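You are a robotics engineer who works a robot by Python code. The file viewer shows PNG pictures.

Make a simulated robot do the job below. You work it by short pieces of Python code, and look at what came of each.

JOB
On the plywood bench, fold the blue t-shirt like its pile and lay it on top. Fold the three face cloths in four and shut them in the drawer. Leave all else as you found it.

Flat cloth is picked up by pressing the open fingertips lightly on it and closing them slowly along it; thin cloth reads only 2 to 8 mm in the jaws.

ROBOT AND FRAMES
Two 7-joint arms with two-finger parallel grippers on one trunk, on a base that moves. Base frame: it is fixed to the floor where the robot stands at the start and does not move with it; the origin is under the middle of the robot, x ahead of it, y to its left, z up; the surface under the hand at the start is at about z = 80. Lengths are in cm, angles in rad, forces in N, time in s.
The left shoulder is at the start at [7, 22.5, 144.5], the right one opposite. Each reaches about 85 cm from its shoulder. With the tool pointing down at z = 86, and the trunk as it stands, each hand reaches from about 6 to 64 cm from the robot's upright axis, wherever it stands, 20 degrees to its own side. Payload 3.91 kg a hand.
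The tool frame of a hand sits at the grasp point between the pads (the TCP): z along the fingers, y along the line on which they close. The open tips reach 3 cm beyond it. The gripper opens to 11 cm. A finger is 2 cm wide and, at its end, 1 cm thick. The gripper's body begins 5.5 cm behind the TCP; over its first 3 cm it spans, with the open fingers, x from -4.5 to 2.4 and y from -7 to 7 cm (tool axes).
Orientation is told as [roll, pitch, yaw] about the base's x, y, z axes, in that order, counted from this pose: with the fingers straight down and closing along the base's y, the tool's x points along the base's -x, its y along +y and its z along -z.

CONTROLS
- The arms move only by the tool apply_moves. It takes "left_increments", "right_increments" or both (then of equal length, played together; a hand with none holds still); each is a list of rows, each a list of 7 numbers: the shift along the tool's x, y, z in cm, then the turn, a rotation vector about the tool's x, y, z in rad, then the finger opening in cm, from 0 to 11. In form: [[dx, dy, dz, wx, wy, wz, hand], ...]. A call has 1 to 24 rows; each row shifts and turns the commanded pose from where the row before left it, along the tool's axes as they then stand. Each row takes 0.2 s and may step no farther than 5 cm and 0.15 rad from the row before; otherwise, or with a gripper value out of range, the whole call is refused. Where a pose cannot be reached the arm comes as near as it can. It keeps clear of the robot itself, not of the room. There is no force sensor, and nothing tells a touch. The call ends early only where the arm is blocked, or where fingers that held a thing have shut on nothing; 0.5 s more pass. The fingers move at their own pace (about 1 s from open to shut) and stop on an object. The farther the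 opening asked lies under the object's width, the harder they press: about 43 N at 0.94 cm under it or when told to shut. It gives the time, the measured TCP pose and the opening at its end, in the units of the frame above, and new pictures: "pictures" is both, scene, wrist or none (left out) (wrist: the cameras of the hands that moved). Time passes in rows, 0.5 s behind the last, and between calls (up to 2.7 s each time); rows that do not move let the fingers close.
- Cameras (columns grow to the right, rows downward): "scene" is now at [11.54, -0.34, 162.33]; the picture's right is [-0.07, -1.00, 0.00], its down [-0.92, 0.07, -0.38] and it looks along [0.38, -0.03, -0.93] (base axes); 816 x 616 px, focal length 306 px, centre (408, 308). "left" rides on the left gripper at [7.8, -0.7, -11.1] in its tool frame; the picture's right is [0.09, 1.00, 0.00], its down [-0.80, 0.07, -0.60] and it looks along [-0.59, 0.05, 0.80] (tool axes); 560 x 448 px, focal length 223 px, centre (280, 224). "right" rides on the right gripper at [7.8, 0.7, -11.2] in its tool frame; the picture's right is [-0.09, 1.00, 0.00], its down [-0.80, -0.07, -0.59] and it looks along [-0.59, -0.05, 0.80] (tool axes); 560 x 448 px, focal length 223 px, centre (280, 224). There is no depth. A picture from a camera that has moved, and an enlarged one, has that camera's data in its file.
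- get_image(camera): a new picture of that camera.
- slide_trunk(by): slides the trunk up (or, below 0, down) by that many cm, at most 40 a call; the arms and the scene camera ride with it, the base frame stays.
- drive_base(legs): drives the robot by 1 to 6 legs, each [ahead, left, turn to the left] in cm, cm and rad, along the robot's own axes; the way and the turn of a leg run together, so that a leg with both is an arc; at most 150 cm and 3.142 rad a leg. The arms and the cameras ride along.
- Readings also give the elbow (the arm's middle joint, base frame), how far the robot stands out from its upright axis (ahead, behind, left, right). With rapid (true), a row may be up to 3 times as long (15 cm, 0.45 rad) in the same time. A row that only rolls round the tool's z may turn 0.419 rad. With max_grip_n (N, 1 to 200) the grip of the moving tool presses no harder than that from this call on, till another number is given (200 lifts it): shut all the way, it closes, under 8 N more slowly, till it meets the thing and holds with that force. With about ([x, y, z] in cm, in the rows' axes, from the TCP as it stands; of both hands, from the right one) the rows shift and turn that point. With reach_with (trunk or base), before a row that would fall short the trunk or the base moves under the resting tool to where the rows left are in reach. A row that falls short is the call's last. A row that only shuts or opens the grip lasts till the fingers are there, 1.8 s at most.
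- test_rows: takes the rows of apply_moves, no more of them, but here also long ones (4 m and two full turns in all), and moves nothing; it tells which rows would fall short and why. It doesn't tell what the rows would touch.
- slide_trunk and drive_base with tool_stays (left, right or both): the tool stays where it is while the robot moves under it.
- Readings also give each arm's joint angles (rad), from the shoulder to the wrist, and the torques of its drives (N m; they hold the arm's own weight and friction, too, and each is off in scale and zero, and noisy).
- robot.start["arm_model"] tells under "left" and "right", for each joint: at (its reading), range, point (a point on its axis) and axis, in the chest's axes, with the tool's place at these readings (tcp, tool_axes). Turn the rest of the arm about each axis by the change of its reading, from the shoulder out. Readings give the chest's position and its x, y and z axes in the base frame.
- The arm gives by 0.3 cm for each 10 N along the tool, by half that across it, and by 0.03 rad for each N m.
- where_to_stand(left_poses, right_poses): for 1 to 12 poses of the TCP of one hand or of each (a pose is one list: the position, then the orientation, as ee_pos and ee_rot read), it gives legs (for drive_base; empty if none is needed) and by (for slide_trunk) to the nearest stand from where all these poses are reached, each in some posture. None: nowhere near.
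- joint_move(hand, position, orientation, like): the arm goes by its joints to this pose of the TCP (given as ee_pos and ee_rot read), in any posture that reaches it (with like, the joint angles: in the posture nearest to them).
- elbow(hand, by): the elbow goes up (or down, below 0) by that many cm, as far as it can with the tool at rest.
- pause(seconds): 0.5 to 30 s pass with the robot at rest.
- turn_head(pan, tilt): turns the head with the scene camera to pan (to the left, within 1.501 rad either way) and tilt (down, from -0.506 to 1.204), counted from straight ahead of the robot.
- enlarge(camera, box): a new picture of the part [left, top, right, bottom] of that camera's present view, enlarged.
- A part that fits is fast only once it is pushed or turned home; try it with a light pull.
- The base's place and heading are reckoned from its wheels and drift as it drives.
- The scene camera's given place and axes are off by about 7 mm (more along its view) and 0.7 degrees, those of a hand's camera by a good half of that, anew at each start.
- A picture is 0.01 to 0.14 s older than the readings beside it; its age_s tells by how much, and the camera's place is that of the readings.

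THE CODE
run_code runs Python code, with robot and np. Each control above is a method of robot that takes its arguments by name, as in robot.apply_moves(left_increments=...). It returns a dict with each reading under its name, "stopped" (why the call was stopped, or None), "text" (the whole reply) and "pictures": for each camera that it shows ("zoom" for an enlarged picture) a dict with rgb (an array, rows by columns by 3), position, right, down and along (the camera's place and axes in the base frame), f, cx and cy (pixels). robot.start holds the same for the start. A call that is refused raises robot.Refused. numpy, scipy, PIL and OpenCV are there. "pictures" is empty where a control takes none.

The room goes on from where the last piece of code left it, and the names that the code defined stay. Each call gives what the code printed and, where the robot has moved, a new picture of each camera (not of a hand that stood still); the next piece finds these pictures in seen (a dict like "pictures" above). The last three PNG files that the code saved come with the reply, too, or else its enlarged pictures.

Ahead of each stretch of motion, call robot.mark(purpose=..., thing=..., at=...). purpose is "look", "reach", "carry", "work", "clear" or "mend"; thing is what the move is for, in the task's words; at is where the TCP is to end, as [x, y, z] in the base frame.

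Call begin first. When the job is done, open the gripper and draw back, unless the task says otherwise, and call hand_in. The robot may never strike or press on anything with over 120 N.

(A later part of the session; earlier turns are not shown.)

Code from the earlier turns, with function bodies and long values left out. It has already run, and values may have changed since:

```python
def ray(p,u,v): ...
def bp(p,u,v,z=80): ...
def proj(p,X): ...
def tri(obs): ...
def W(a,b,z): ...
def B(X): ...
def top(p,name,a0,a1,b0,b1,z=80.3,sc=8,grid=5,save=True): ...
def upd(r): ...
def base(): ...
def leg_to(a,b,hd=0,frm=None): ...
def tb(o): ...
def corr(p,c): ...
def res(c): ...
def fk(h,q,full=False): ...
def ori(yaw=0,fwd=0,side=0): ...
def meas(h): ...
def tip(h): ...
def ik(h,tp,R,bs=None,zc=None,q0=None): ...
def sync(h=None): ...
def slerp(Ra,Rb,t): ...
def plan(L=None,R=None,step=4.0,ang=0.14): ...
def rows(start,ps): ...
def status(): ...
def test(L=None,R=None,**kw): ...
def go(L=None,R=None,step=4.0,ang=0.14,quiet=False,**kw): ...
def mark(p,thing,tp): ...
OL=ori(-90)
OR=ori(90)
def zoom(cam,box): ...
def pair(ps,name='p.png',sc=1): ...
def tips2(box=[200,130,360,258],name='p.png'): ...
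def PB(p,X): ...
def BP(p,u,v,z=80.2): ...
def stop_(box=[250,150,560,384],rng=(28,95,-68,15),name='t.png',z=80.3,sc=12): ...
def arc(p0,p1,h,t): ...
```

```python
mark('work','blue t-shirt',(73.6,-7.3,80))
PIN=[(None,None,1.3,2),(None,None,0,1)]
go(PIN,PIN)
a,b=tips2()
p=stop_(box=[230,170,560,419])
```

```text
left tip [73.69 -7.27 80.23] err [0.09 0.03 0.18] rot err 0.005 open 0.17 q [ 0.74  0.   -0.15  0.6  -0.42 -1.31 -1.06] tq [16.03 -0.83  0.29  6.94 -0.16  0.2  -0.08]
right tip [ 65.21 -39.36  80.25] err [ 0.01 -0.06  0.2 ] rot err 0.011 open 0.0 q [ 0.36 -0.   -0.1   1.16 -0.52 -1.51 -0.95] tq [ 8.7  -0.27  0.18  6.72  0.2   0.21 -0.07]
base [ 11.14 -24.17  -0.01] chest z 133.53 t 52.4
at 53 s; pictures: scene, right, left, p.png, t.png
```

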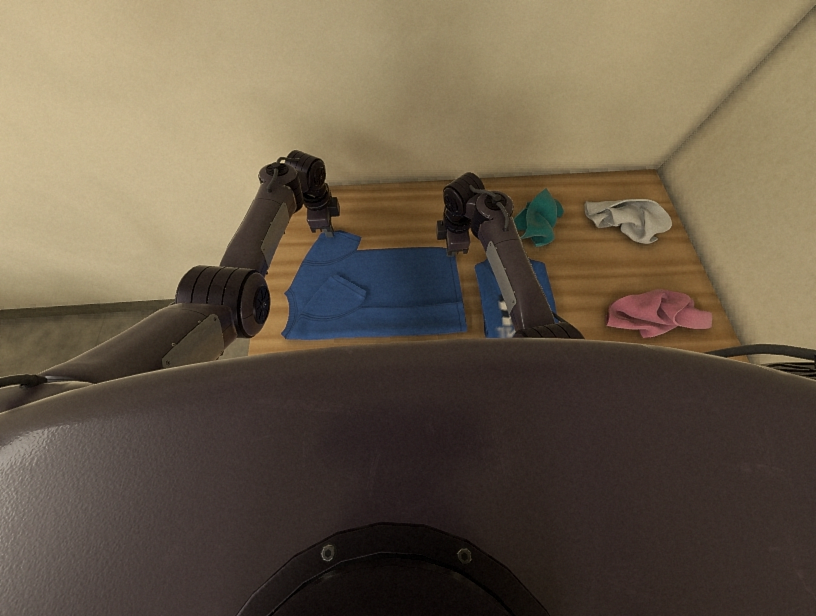

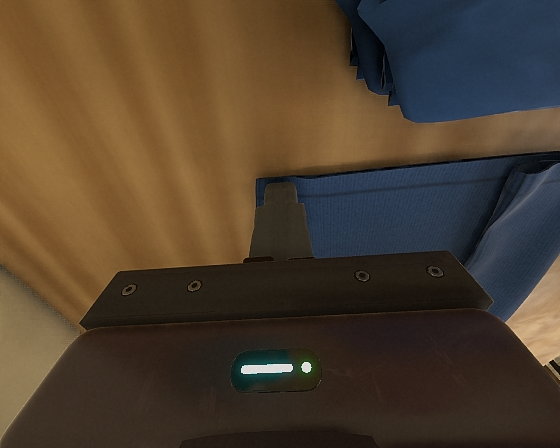

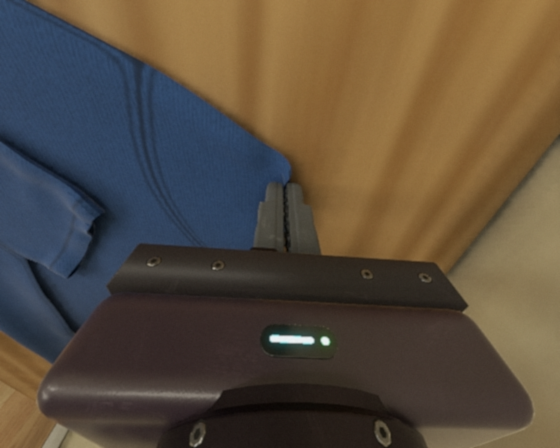

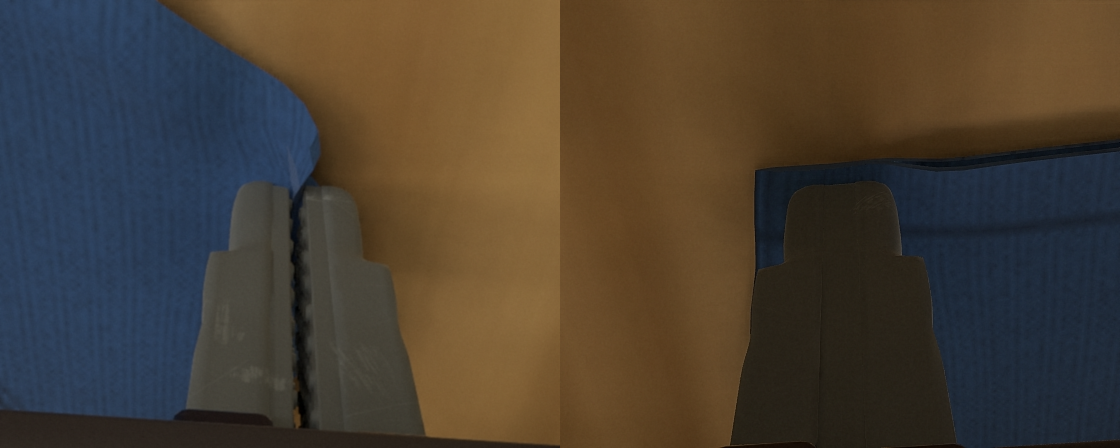

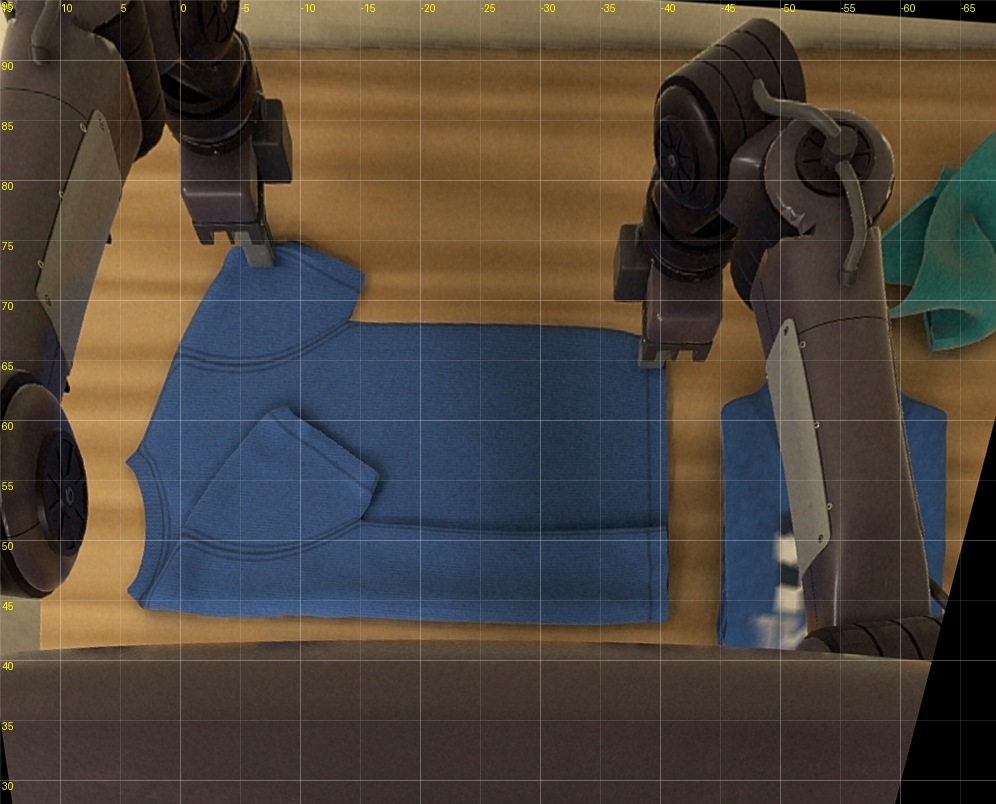

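```python
mark('mend','blue t-shirt',(65.2,-39.2,81.2))
go(None,[((65.2,-39.2,81.3),None,0),((65.2,-39.2,81.3),None,3.6)])
b=zoom('right',[200,130,360,258]);pair([b])
```

```text
left tip [73.7  -7.28 80.23] err [0.1  0.02 0.18] rot err 0.005 open 0.17 q [ 0.74  0.01 -0.15  0.6  -0.42 -1.31 -1.05] tq [16.41 -0.49  0.31  7.33 -0.14  0.44 -0.09]
right tip [ 65.17 -39.19  81.29] err [-0.03  0.01 -0.01] rot err 0.010 open 3.6 q [ 0.36 -0.01 -0.09  1.2  -0.53 -1.55 -0.95] tq [10.09 -1.1   0.03  7.96  0.21  0.09 -0.11]
base [ 11.14 -24.17  -0.01] chest z 133.53 t 53.9
at 54 s; pictures: scene, right, p.png
```

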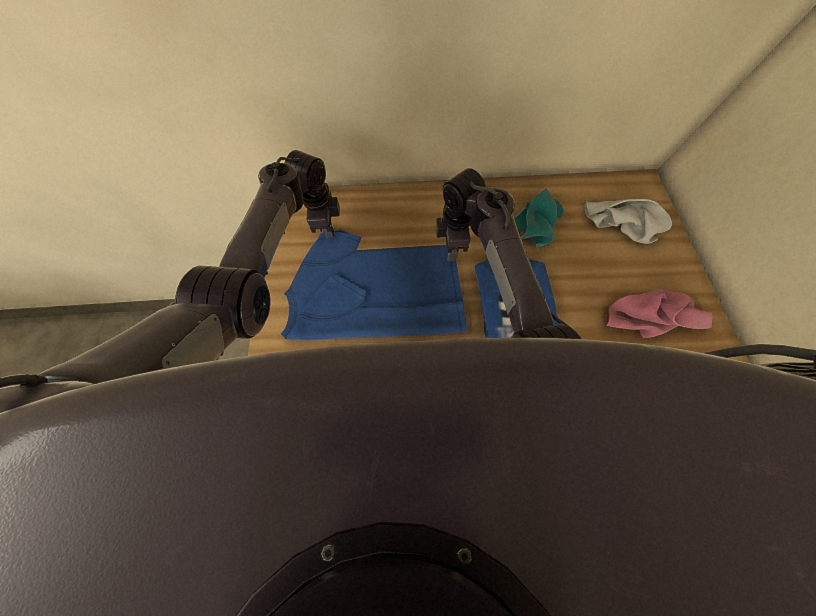

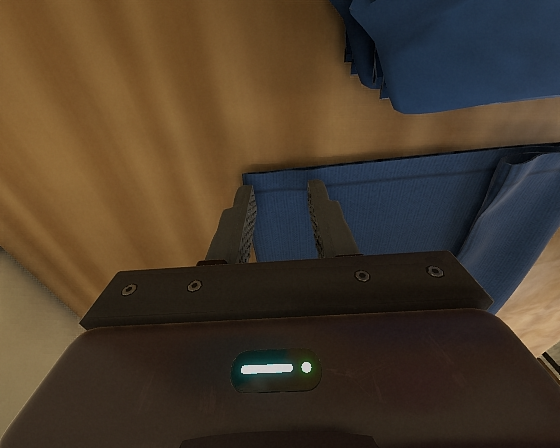

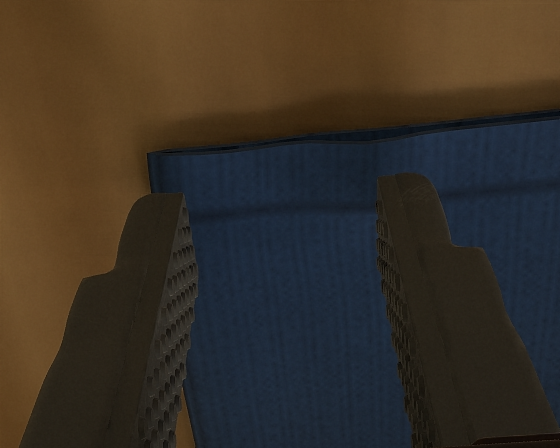

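```python
e=BP(b,148,153);print(e)
ac=e[0]-0.7-1.8
mark('mend','blue t-shirt',(ac,-39.3,80))
go(None,[((ac,-39.3,80.5),None,None),((ac,-39.3,79.98),None,None,2)],quiet=True)
go(None,[(None,None,1.3,3),(None,None,0,1)])
a,b=tips2()
p=stop_(box=[230,170,560,419])
```

```text
[ 67.79 -40.6   80.2 ]
left tip [73.68 -7.28 80.23] err [0.08 0.02 0.18] rot err 0.005 open 0.17 q [ 0.74  0.   -0.15  0.6  -0.42 -1.31 -1.06] tq [16.49 -0.83  0.12  7.23 -0.15  0.17 -0.12]
right tip [ 65.34 -39.32  80.24] err [ 0.05 -0.02  0.26] rot err 0.010 open 0.48 q [ 0.37 -0.   -0.11  1.16 -0.52 -1.51 -0.95] tq [ 8.69 -0.42  0.1   6.19  0.23  0.36 -0.08]
base [ 11.14 -24.17  -0.01] chest z 133.53 t 61.7
at 62 s; pictures: scene, right, p.png, t.png
```

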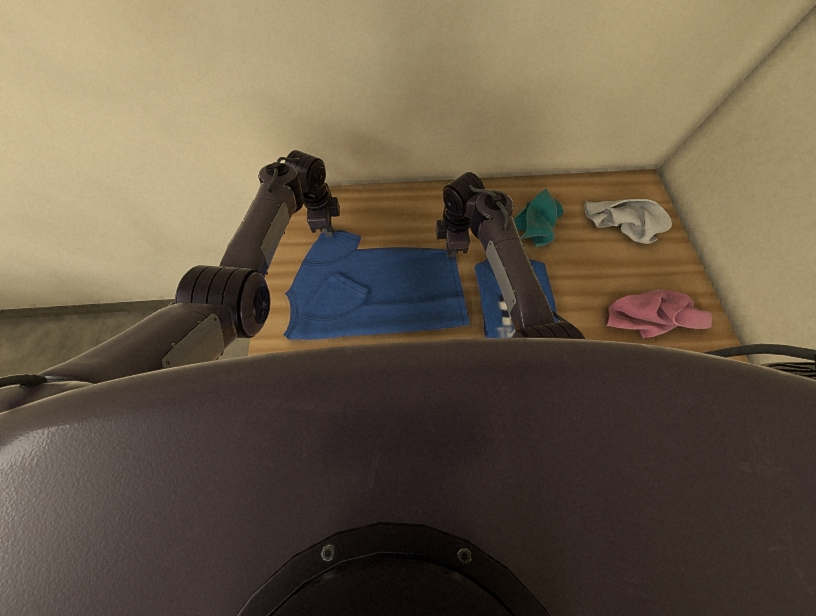

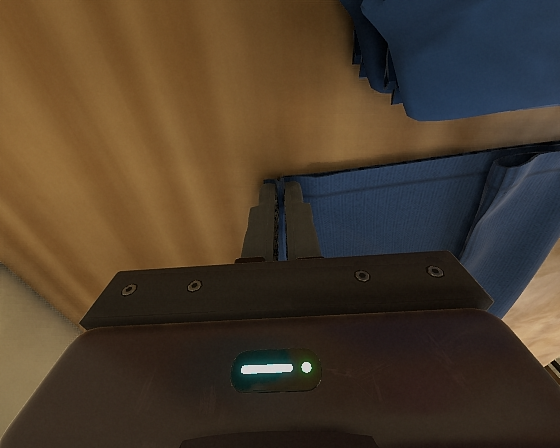

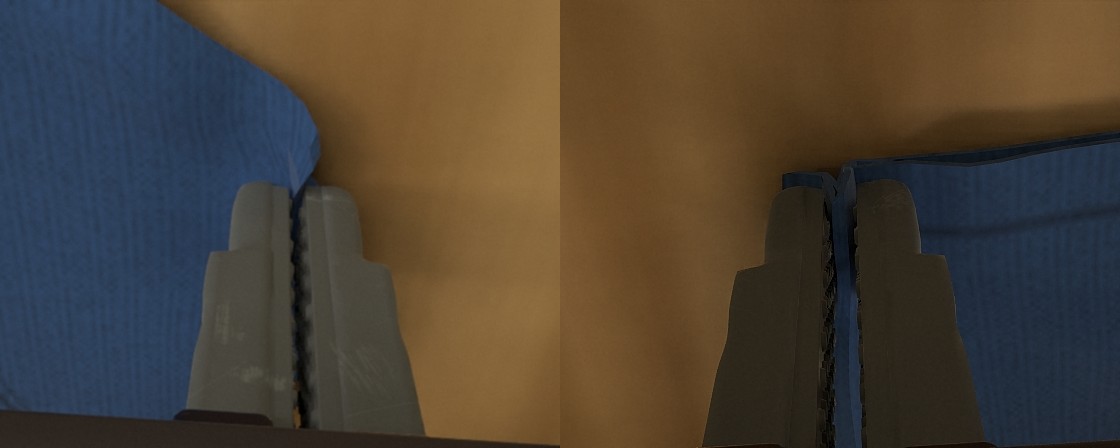

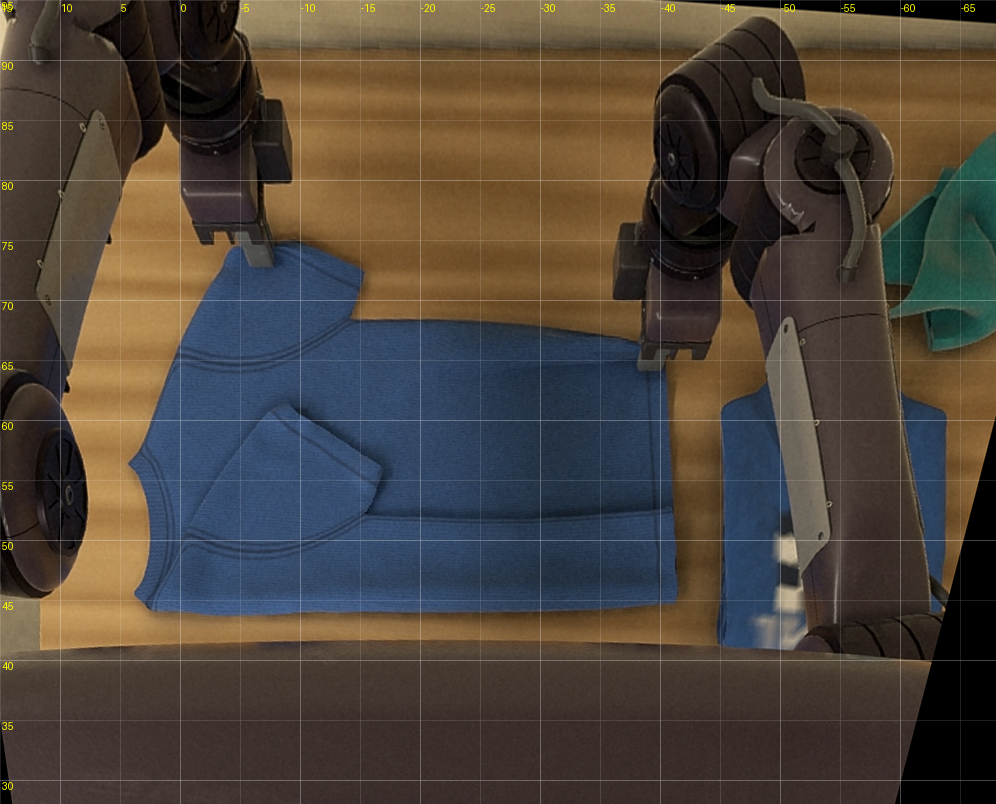

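```python
L0_,L1_=(73.65,-7.3,80.2),(53.6,-7.7,81.9)
R0_,R1_=(65.3,-39.3,80.2),(61.7,-39.4,81.3)
mark('work','blue t-shirt',L1_)
ts=np.linspace(0,1,13)[1:]
Lw=[(arc(L0_,L1_,8.3,t),ori(-90,fwd=35*t),None) for t in ts];Rw=[(arc(R0_,R1_,2.0,t),ori(90,fwd=15*t),None) for t in ts]
test(Lw,Rw)
go(Lw,Rw)
a,b=tips2(box=[160,90,400,282])
p=stop_(box=[230,170,560,419])
```

```text
12 rows: every row is in reach
left tip [53.69 -7.72 81.72] err [ 0.09 -0.02 -0.18] rot err 0.005 open 0.17 q [-0.08  0.73 -0.84  1.93  0.23 -0.95 -0.72] tq [ 6.02  1.62  4.18  8.56  0.72  0.84 -0.11]
right tip [ 61.75 -39.4   81.3 ] err [0.05 0.   0.  ] rot err 0.006 open 0.48 q [ 0.08  0.17 -0.26  1.56 -0.47 -1.32 -0.82] tq [ 7.57 -0.02  1.45  7.56  0.33  0.38 -0.13]
base [ 11.14 -24.17  -0.01] chest z 133.5 t 65.2
at 65 s; pictures: scene, right, left, p.png, t.png
```

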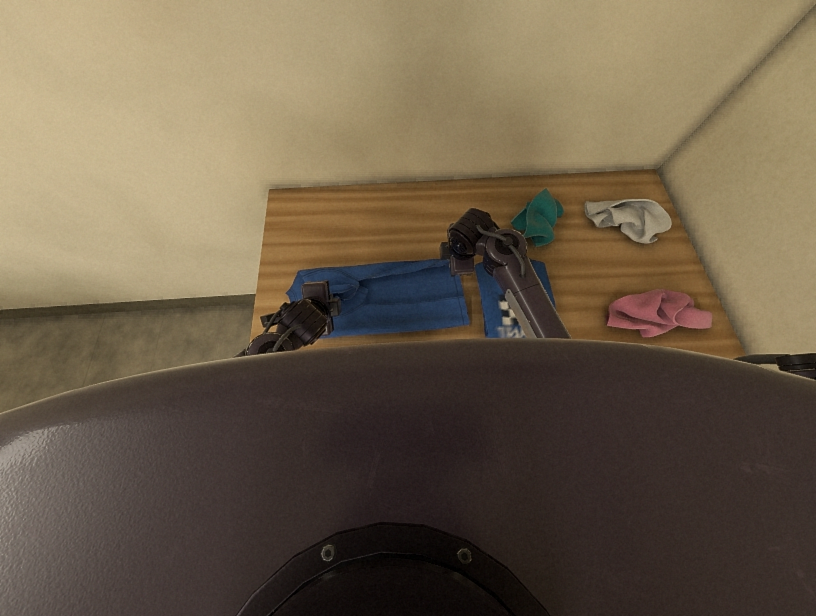

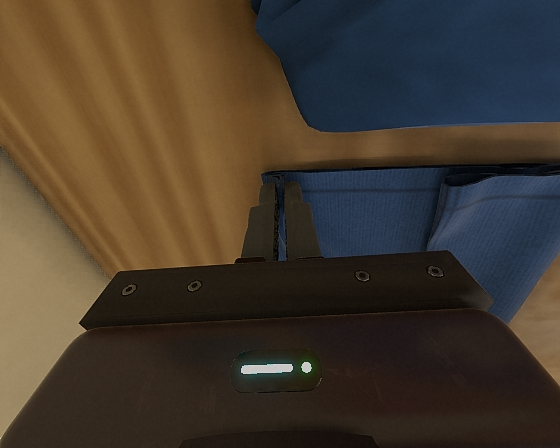

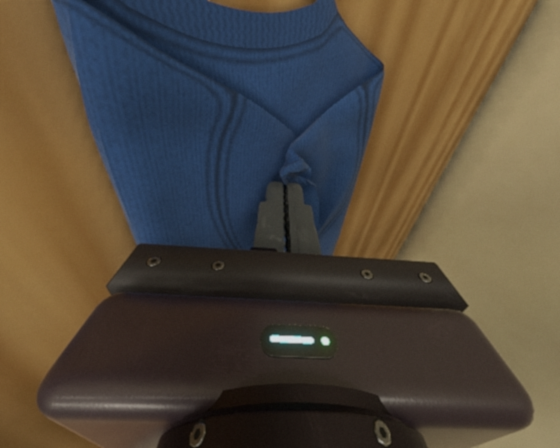

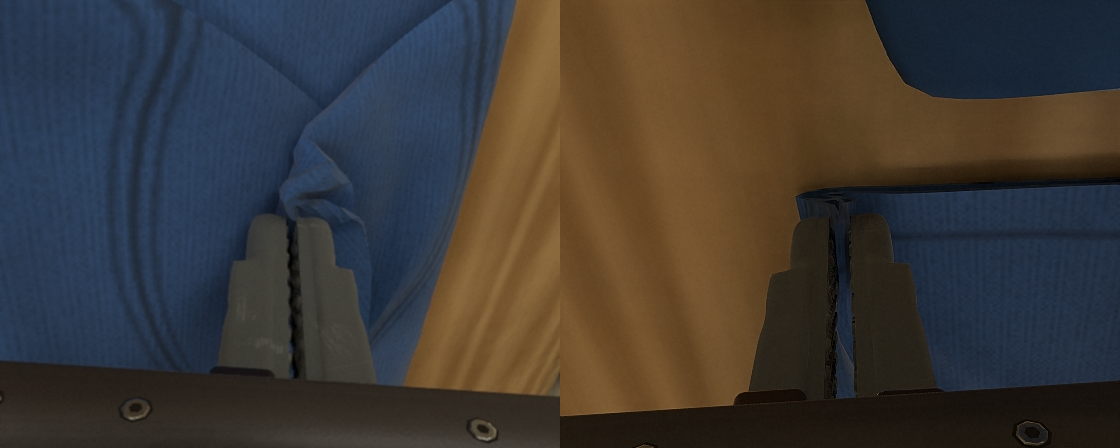

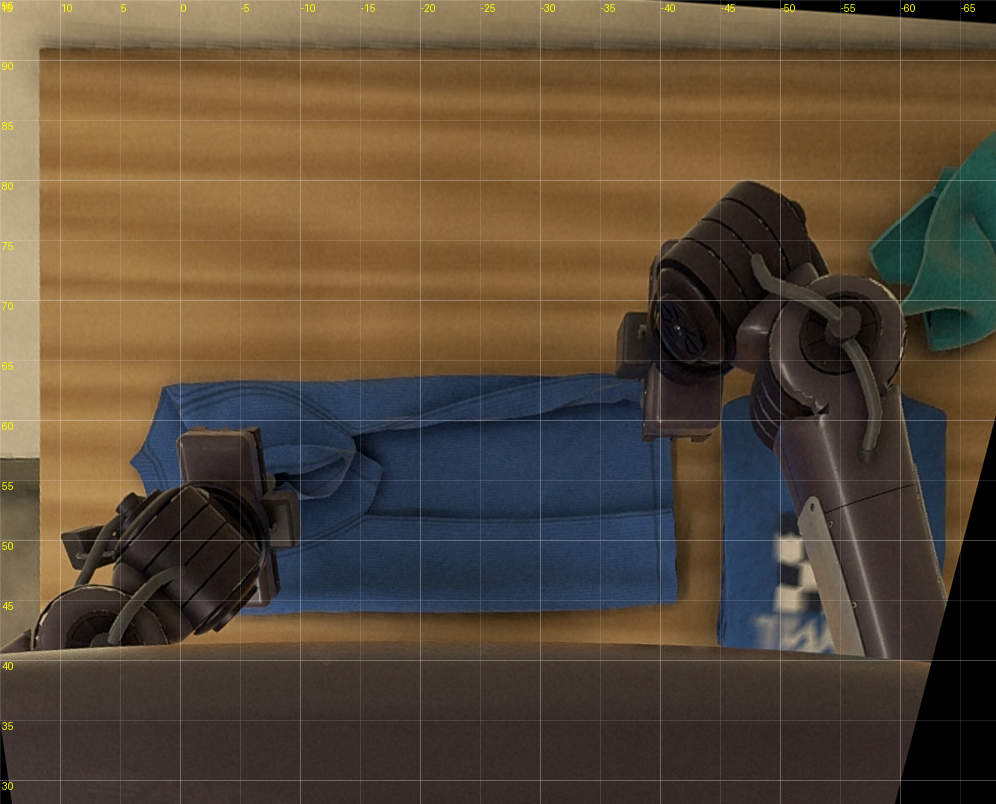

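```python
mark('work','blue t-shirt',(49.6,-7.9,82))
go([((51.5,-7.8,82.8),None,None,2),((49.6,-7.9,82.0),ori(-90,fwd=38),None,2)],[((60.4,-39.4,81.9),ori(90,fwd=22),None,2),((59.2,-39.4,81.5),ori(90,fwd=28),None,2)])
a,b=tips2(box=[160,90,400,282])
p=stop_(box=[230,170,560,419])
```

```text
left tip [49.73 -7.93 81.92] err [ 0.13 -0.03 -0.08] rot err 0.001 open 0.17 q [-0.12  0.8  -1.    1.99  0.54 -0.89 -0.85] tq [ 3.49  2.42  3.38  8.21  0.73  0.71 -0.09]
right tip [ 59.3  -39.36  81.54] err [0.1  0.04 0.04] rot err 0.009 open 0.48 q [-0.02  0.46 -0.56  1.76 -0.15 -1.09 -0.73] tq [ 5.95  1.09  2.91  7.43  0.61  0.38 -0.12]
base [ 11.14 -24.17  -0.01] chest z 133.5 t 66.8
at 67 s; pictures: scene, right, left, p.png, t.png
```

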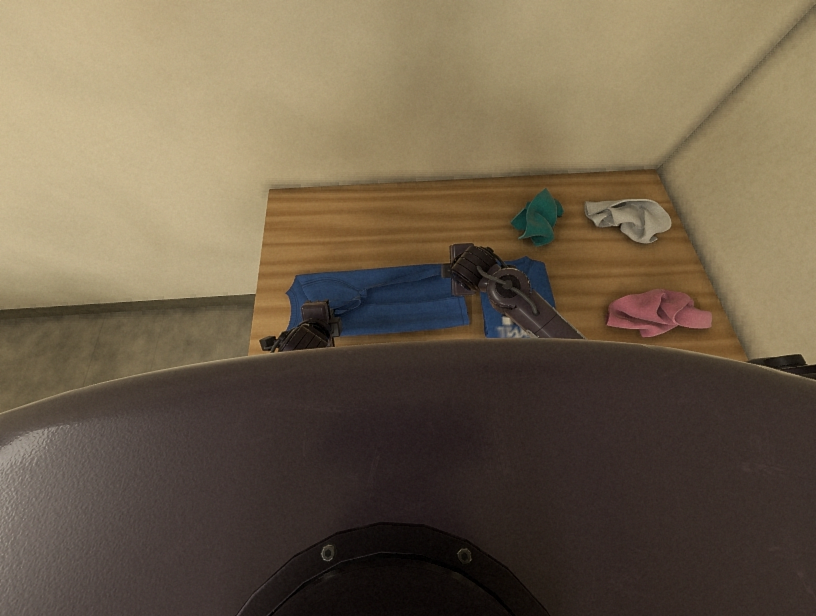

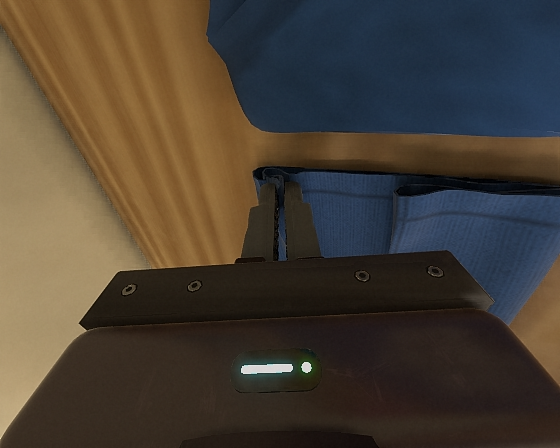

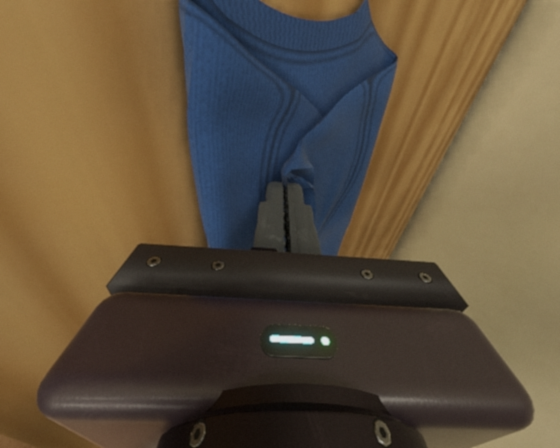

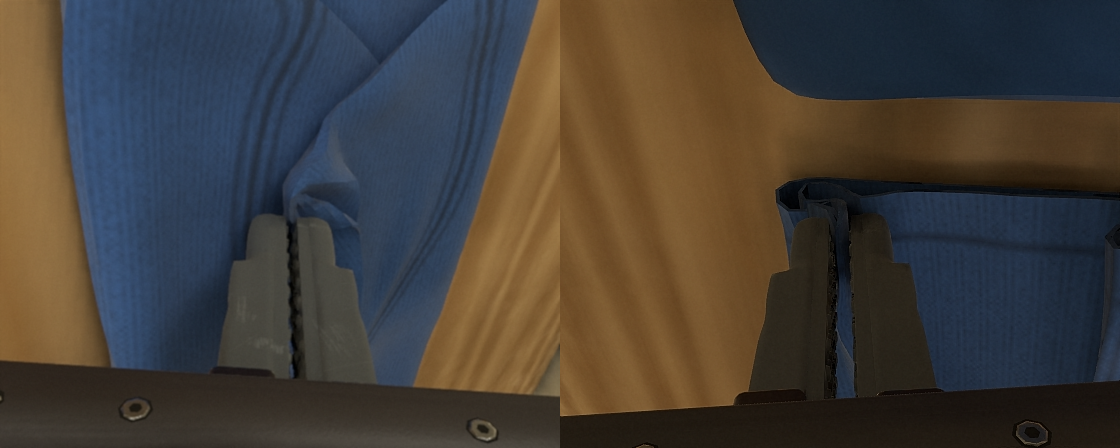

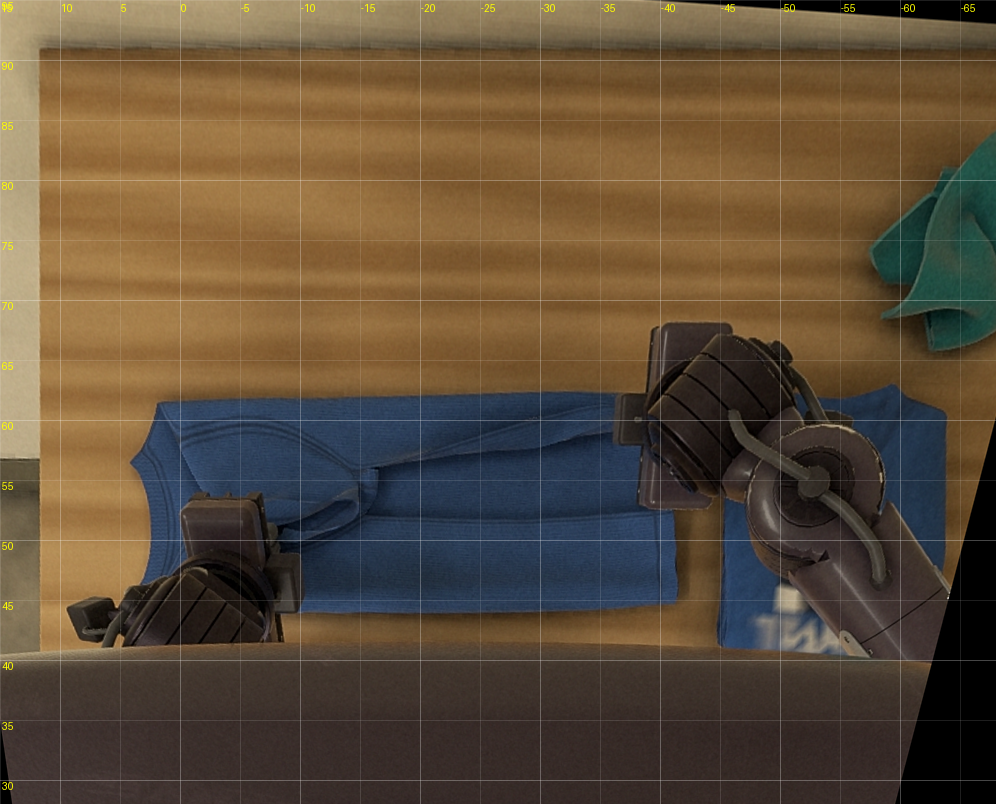

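```python
mark('clear','blue t-shirt',(43,-8,85))
go([(None,None,1.8),((47.5,-7.9,81.6),ori(-90,fwd=20),1.8,3),((44.5,-7.9,81.4),ori(-90,fwd=5),1.8,3),((42,-8,85),ori(-90),2.5,2)],
   [(None,None,1.8),((57.4,-39.3,81.15),ori(90,fwd=10),1.8,3),((54.3,-39.3,80.95),ori(90),1.8,3),((53,-39.3,85),ori(90),2.5,2)])
p=stop_(box=[230,170,560,419])
```

```text
left tip [42.12 -8.06 84.85] err [ 0.12 -0.06 -0.15] rot err 0.004 open 2.48 q [-0.41 -0.11  0.02  2.08 -0.81 -1.7  -0.83] tq [ 2.52 -0.9  -1.97  9.18 -0.02  0.33 -0.07]
right tip [ 53.08 -39.3   85.  ] err [ 0.08 -0.    0.  ] rot err 0.005 open 2.45 q [-0.05 -0.1  -0.    1.77 -0.65 -1.75 -0.93] tq [ 5.82 -0.98 -1.29  7.92  0.16  0.1  -0.03]
base [ 11.14 -24.16  -0.01] chest z 133.5 t 70.2
at 70 s; pictures: scene, right, left, t.png
```

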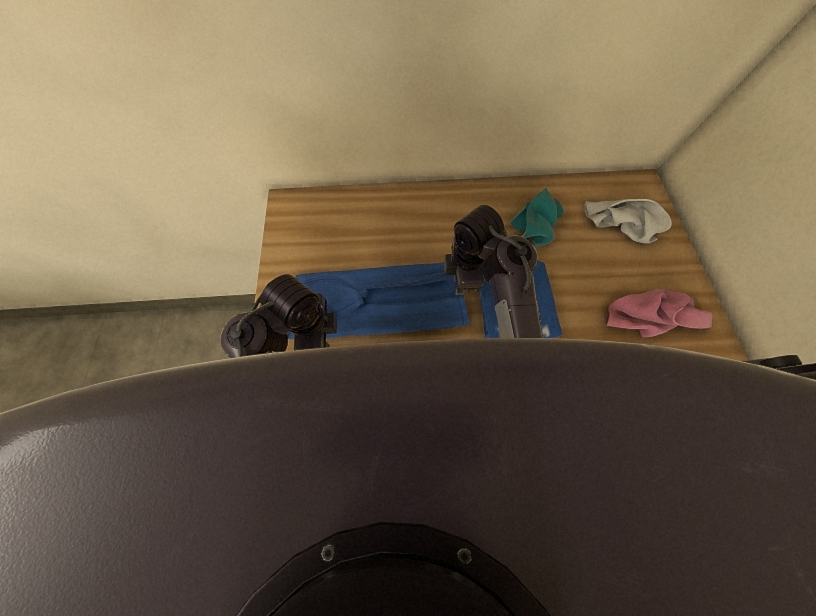

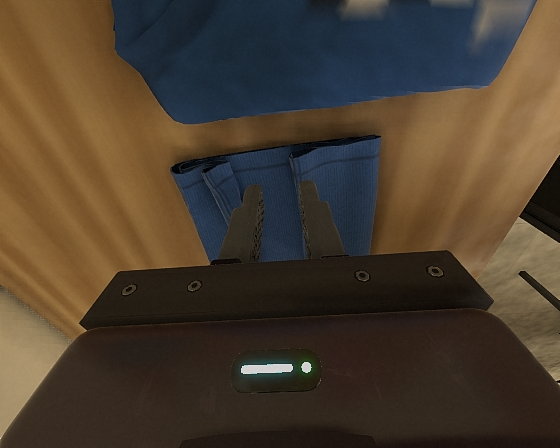

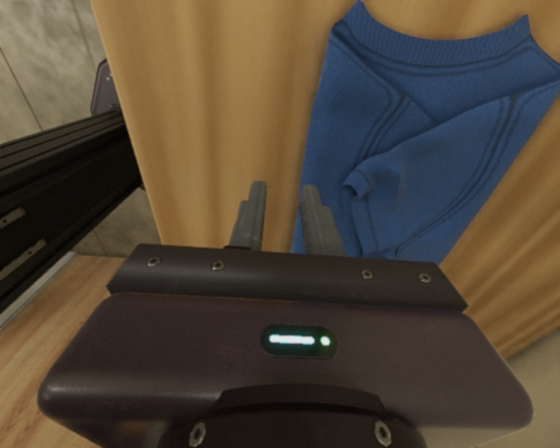

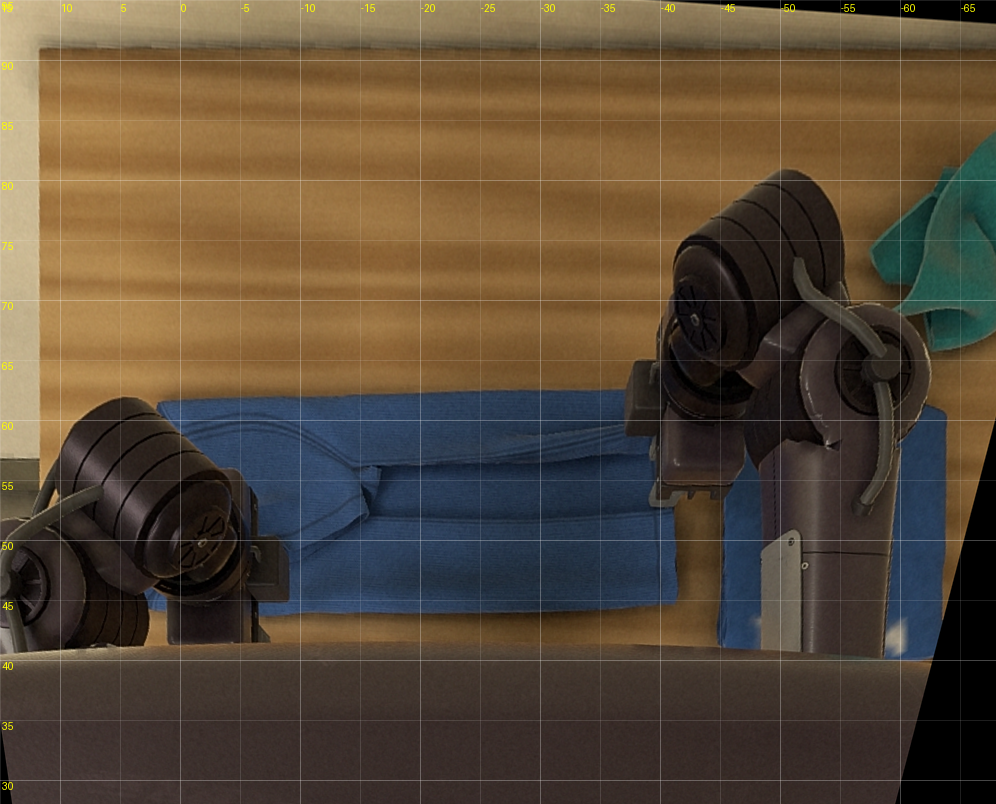

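```python
a=zoom('left',[290,90,490,250]);b=zoom('right',[160,100,400,292]);pair([a,b],sc=1.3)
top(seen['right'],'b.png',38,68,-50,-25,z=80.5,sc=24)
top(seen['left'],'c.png',38,68,-18,8,z=80.5,sc=24)
```

```text
at 70 s; pictures: p.png, b.png, c.png
```

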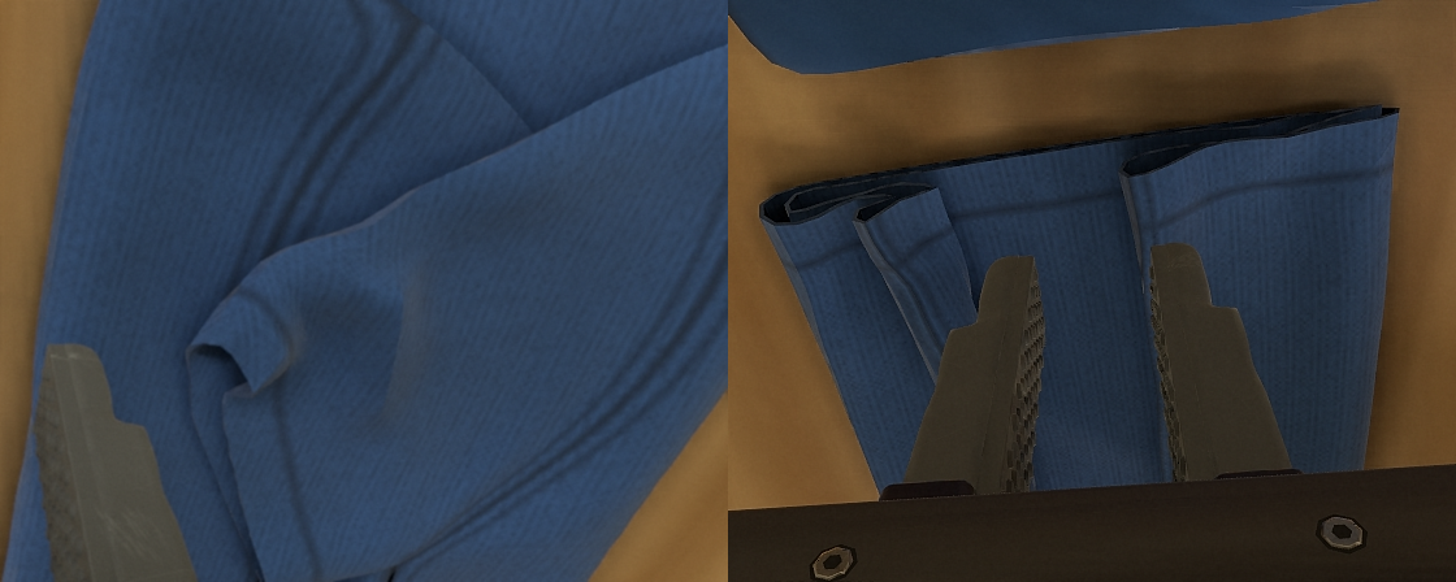

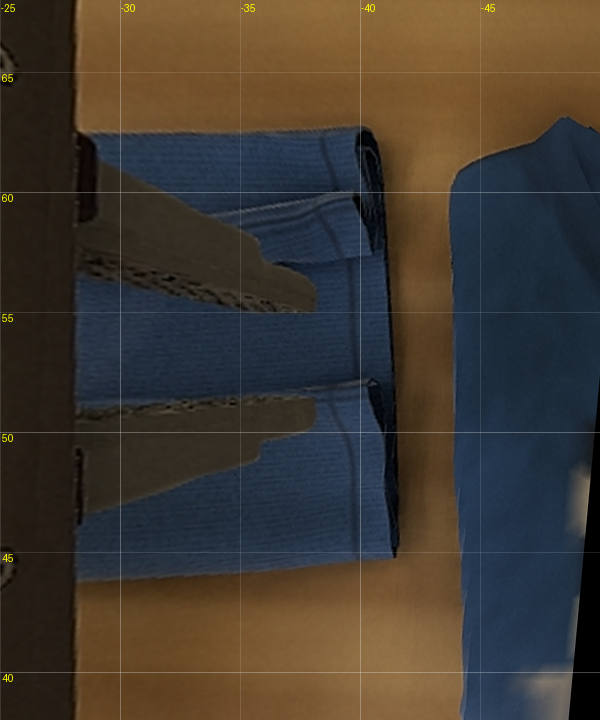

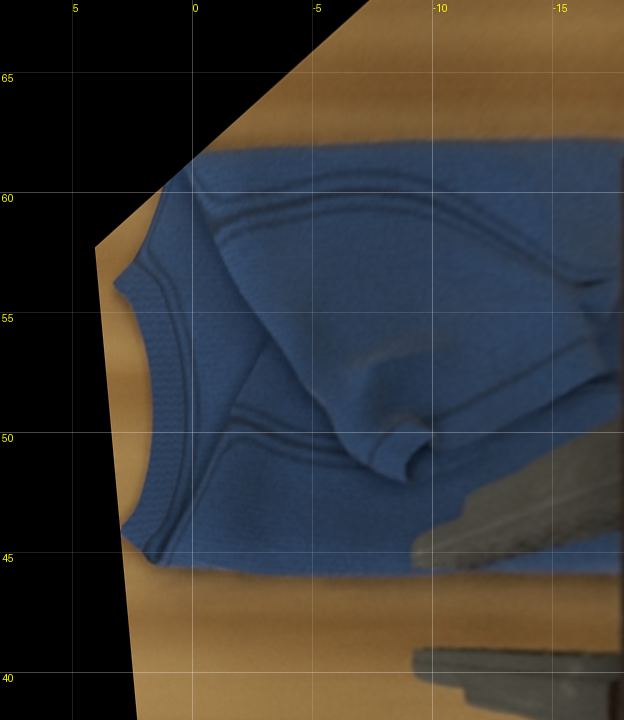

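```python
mark('work','blue t-shirt',(54,-37,80.4))
go([((46,-5.5,85),None,5),((50.5,-3.5,84),None,7),None,((51.5,-3.5,83),None,7),None],
   [((60,-38.8,84.5),None,1.2),((61.9,-38.6,82.5),None,1.2),((61.9,-38.6,81.0),None,1.2),((55.6,-38.6,80.85),None,1.2,5),((54.3,-37.5,83),None,5,2)])
p=stop_(box=[230,170,560,419])
```

```text
left tip [51.67 -3.55 82.89] err [ 0.17 -0.05 -0.11] rot err 0.005 open 7.04 q [-0.09 -0.11  0.17  1.77 -0.76 -1.69 -0.99] tq [ 7.55 -0.87 -1.49  9.16 -0.13  0.23 -0.13]
right tip [ 54.35 -37.48  83.01] err [0.05 0.02 0.01] rot err 0.006 open 4.96 q [-0.   -0.06 -0.08  1.67 -0.62 -1.68 -0.87] tq [ 6.89 -1.85 -0.69  7.93  0.2  -0.04 -0.12]
base [ 11.14 -24.17  -0.01] chest z 133.5 t 73.1
at 73 s; pictures: scene, right, left, t.png
```

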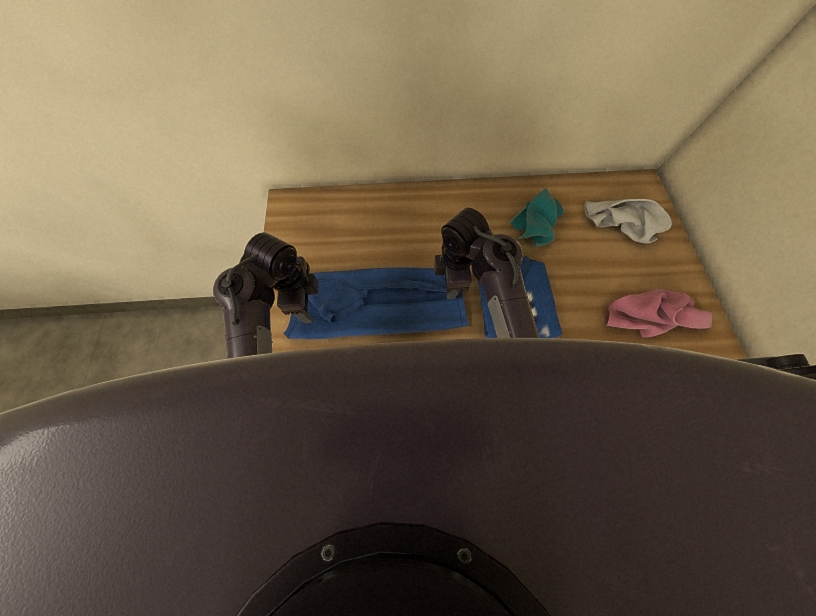

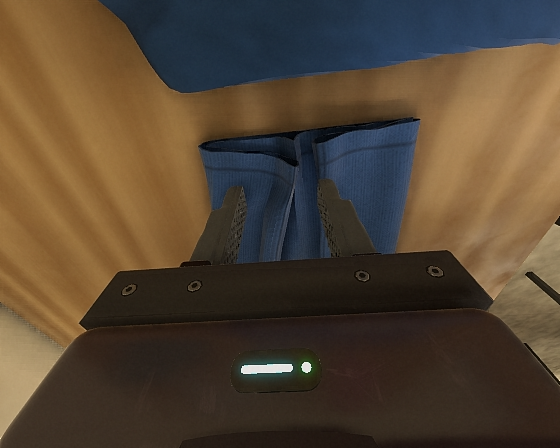

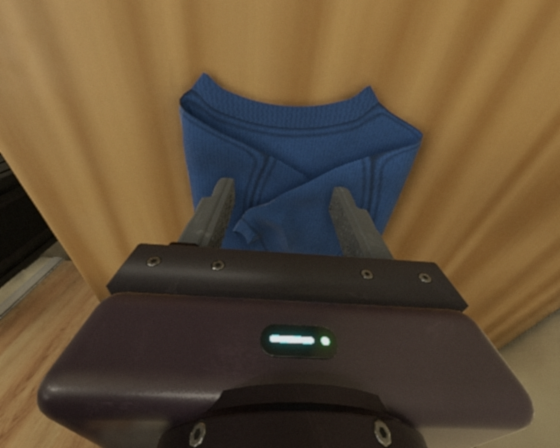

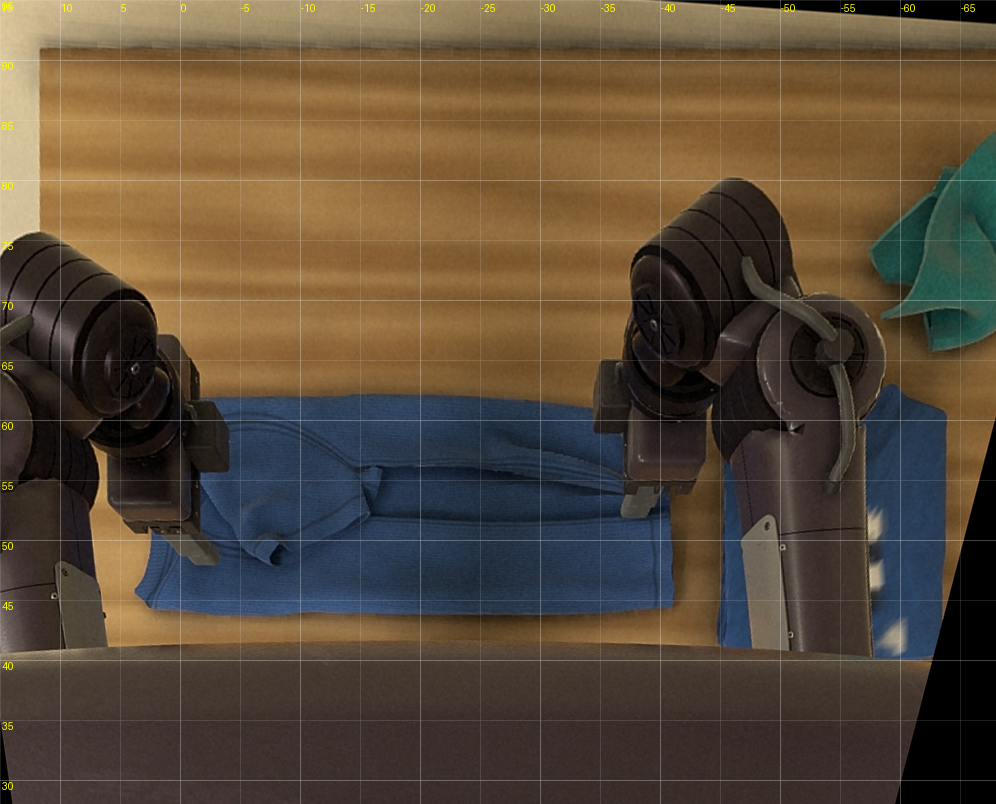

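```python
mark('work','blue t-shirt',(71,-28.8,80.4))
upd(robot.drive_base(legs=[leg_to(14,-32)],tool_stays='both'));sync()
C0=np.array([52.8,-19]);C1=np.array([53.3,-30])
def rot2(d):
    d=np.radians(d);return np.array([[np.cos(d),-np.sin(d)],[np.sin(d),np.cos(d)]])
def swing(rel,yaw0,z,t):
    C=C0+(C1-C0)*np.array([t,max(0,(t-.35)/.65)**1.5])+np.array([0,1.5*np.sin(np.pi*min(1,t/.6))])
    return ((*(C+rot2(90*t)@np.array(rel)),z),ori(yaw0+90*t),7)
ts=np.linspace(0,1,17)
Lw=[((51.5,-3.5,81.5),OL,7)]+[swing((-1.3,15.5),-90,80.45,t) for t in ts]
Rw=[((53,-37,82),OR,7)]+[swing((0.2,-18),90,80.35,t) for t in ts]
test(Lw,Rw)
```

```text
18 rows: every row is in reach
at 76 s; pictures: scene
```

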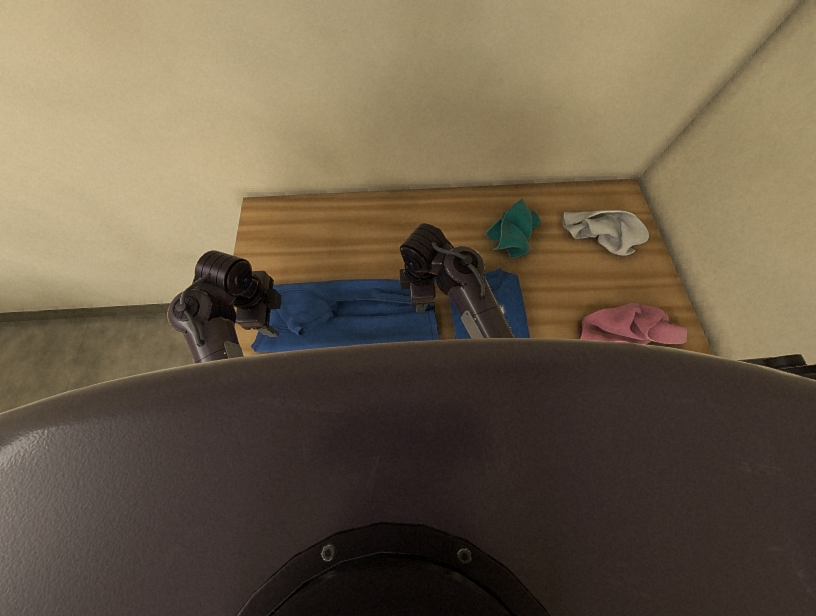

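```python
go(Lw[:2],Rw[:2])
go(Lw[2:],Rw[2:],ang=0.149)
p=stop_(box=[230,170,560,419])
```

```text
left tip [51.48 -3.49 80.52] err [-0.02  0.01  0.07] rot err 0.002 open 7.04 q [-0.15 -0.08  0.37  1.77 -0.81 -1.61 -1.14] tq [ 5.76  0.05 -0.97  8.1  -0.11  0.14 -0.11]
right tip [ 52.99 -36.97  80.46] err [-0.01  0.03  0.11] rot err 0.002 open 6.97 q [-0.04 -0.01 -0.36  1.63 -0.55 -1.6  -0.66] tq [ 5.43 -2.21  0.    6.32  0.17  0.18 -0.11]
base [ 13.81 -31.9    0.01] chest z 133.51 t 76.7
left tip [ 37.82 -31.29  80.5 ] err [0.02 0.01 0.05] rot err 0.007 open 7.04 q [-0.18  0.28 -0.96  1.91  0.19 -1.58  0.79] tq [ 1.76 -2.79 -0.7   8.88 -0.28  0.47 -0.15]
right tip [ 71.47 -29.82  80.48] err [ 0.17 -0.02  0.13] rot err 0.005 open 6.97 q [ 0.91 -0.22 -0.58  0.33 -0.78 -1.1  -1.88] tq [12.05 -2.53  0.69  6.3   0.18  0.34 -0.05]
base [ 13.81 -31.9    0.01] chest z 133.5 t 80.4
at 81 s; pictures: scene, right, left, t.png
```

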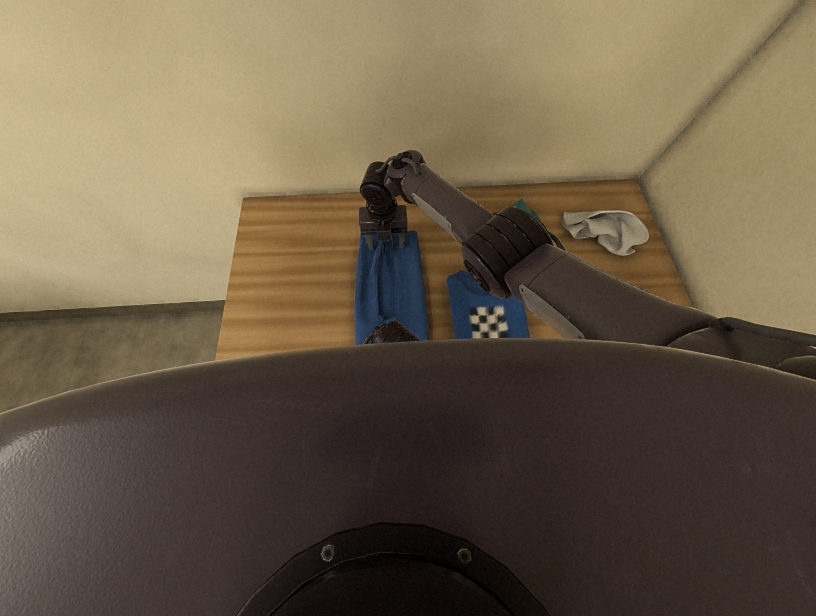

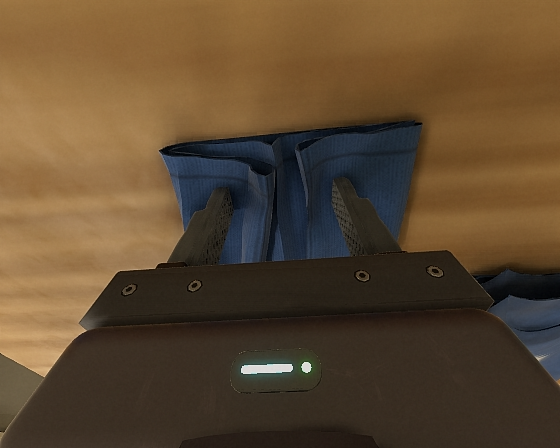

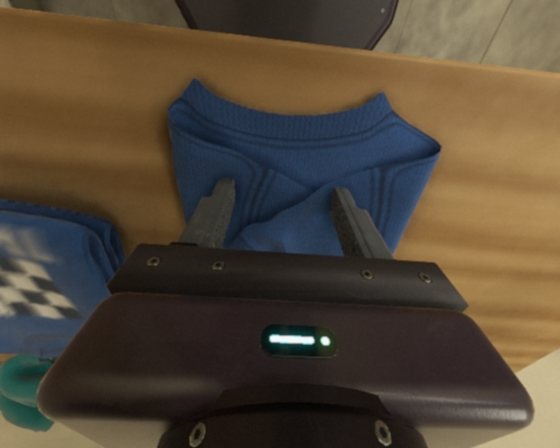

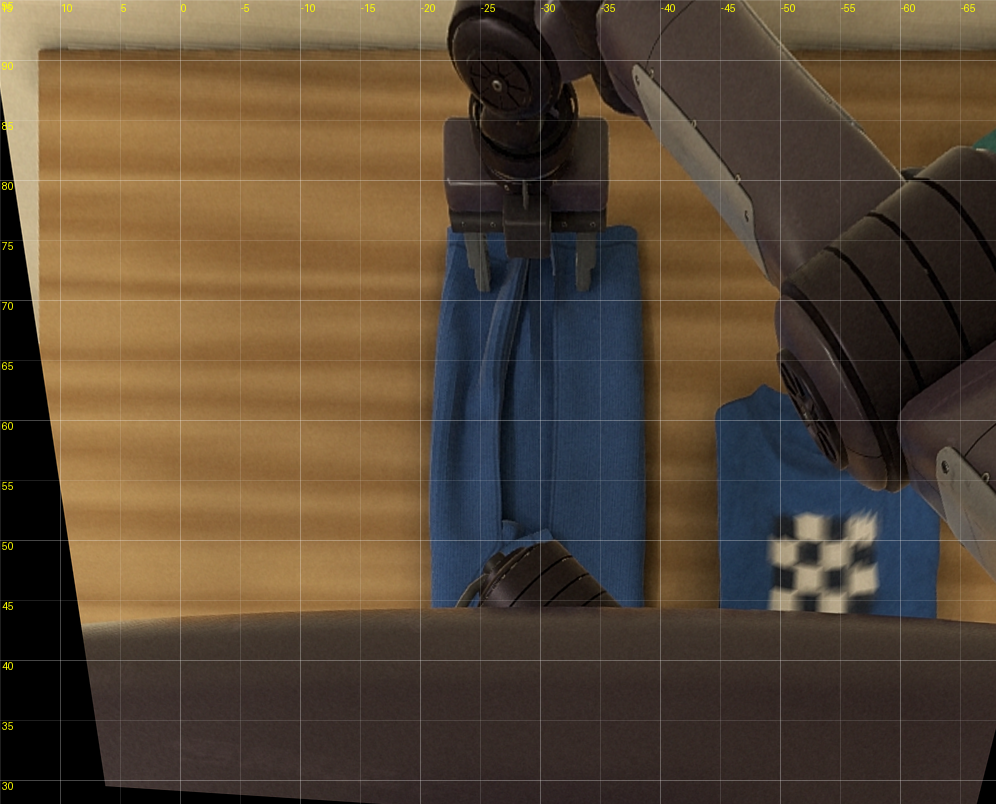

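```python
l=seen['left'];r_=seen['right']
print('hem',BP(r_,160,150,80.6),BP(r_,422,123,80.5),BP(r_,280,135,80.3),'sides',BP(r_,181,232,80.6),BP(r_,401,250,80.5))
print('neck',BP(l,194,79,80.3),BP(l,384,93,80.3),'back neck',BP(l,290,113,80.3),'sh',BP(l,168,110,80.5),BP(l,440,150,80.5))
OLs=ori(-90,side=-8);ORs=ori(90,side=8)
Lw=[((37.8,-31.3,83),None,6),((50,-21,86),ori(-40),4.4),((70,-23,84),OLs,4.4),((73.0,-24.2,82),OLs,4.4)]
Rw=[((71.4,-29.8,83),None,6),((69,-37,84.5),ori(125),4.4),((72,-37,83),ORs,4.4),((73.0,-36.2,82),ORs,4.4)]
test(Lw,Rw)
```

```text
hem [ 75.42 -22.61  80.6 ] [ 75.57 -38.54  80.5 ] [ 75.57 -30.16  80.3 ] sides [ 68.92 -21.62  80.6 ] [ 65.22 -39.72  80.5 ]
neck [ 31.24 -36.52  80.3 ] [ 30.96 -26.04  80.3 ] back neck [ 32.44 -31.16  80.3 ] sh [ 32.87 -38.15  80.5 ] [ 33.69 -21.42  80.5 ]
16 rows: left hand would fall short: row 6, 7, 8, 9, 10, 11, 12, 13, 14, 15 (row 6: the arm would meet the robot's body; short by 2.2 cm and 0.087 rad; another posture of the arm reaches the last pose; with reach_with the robot looks for a place from which the rows are in reach)
at 81 s; pictures: scene
```

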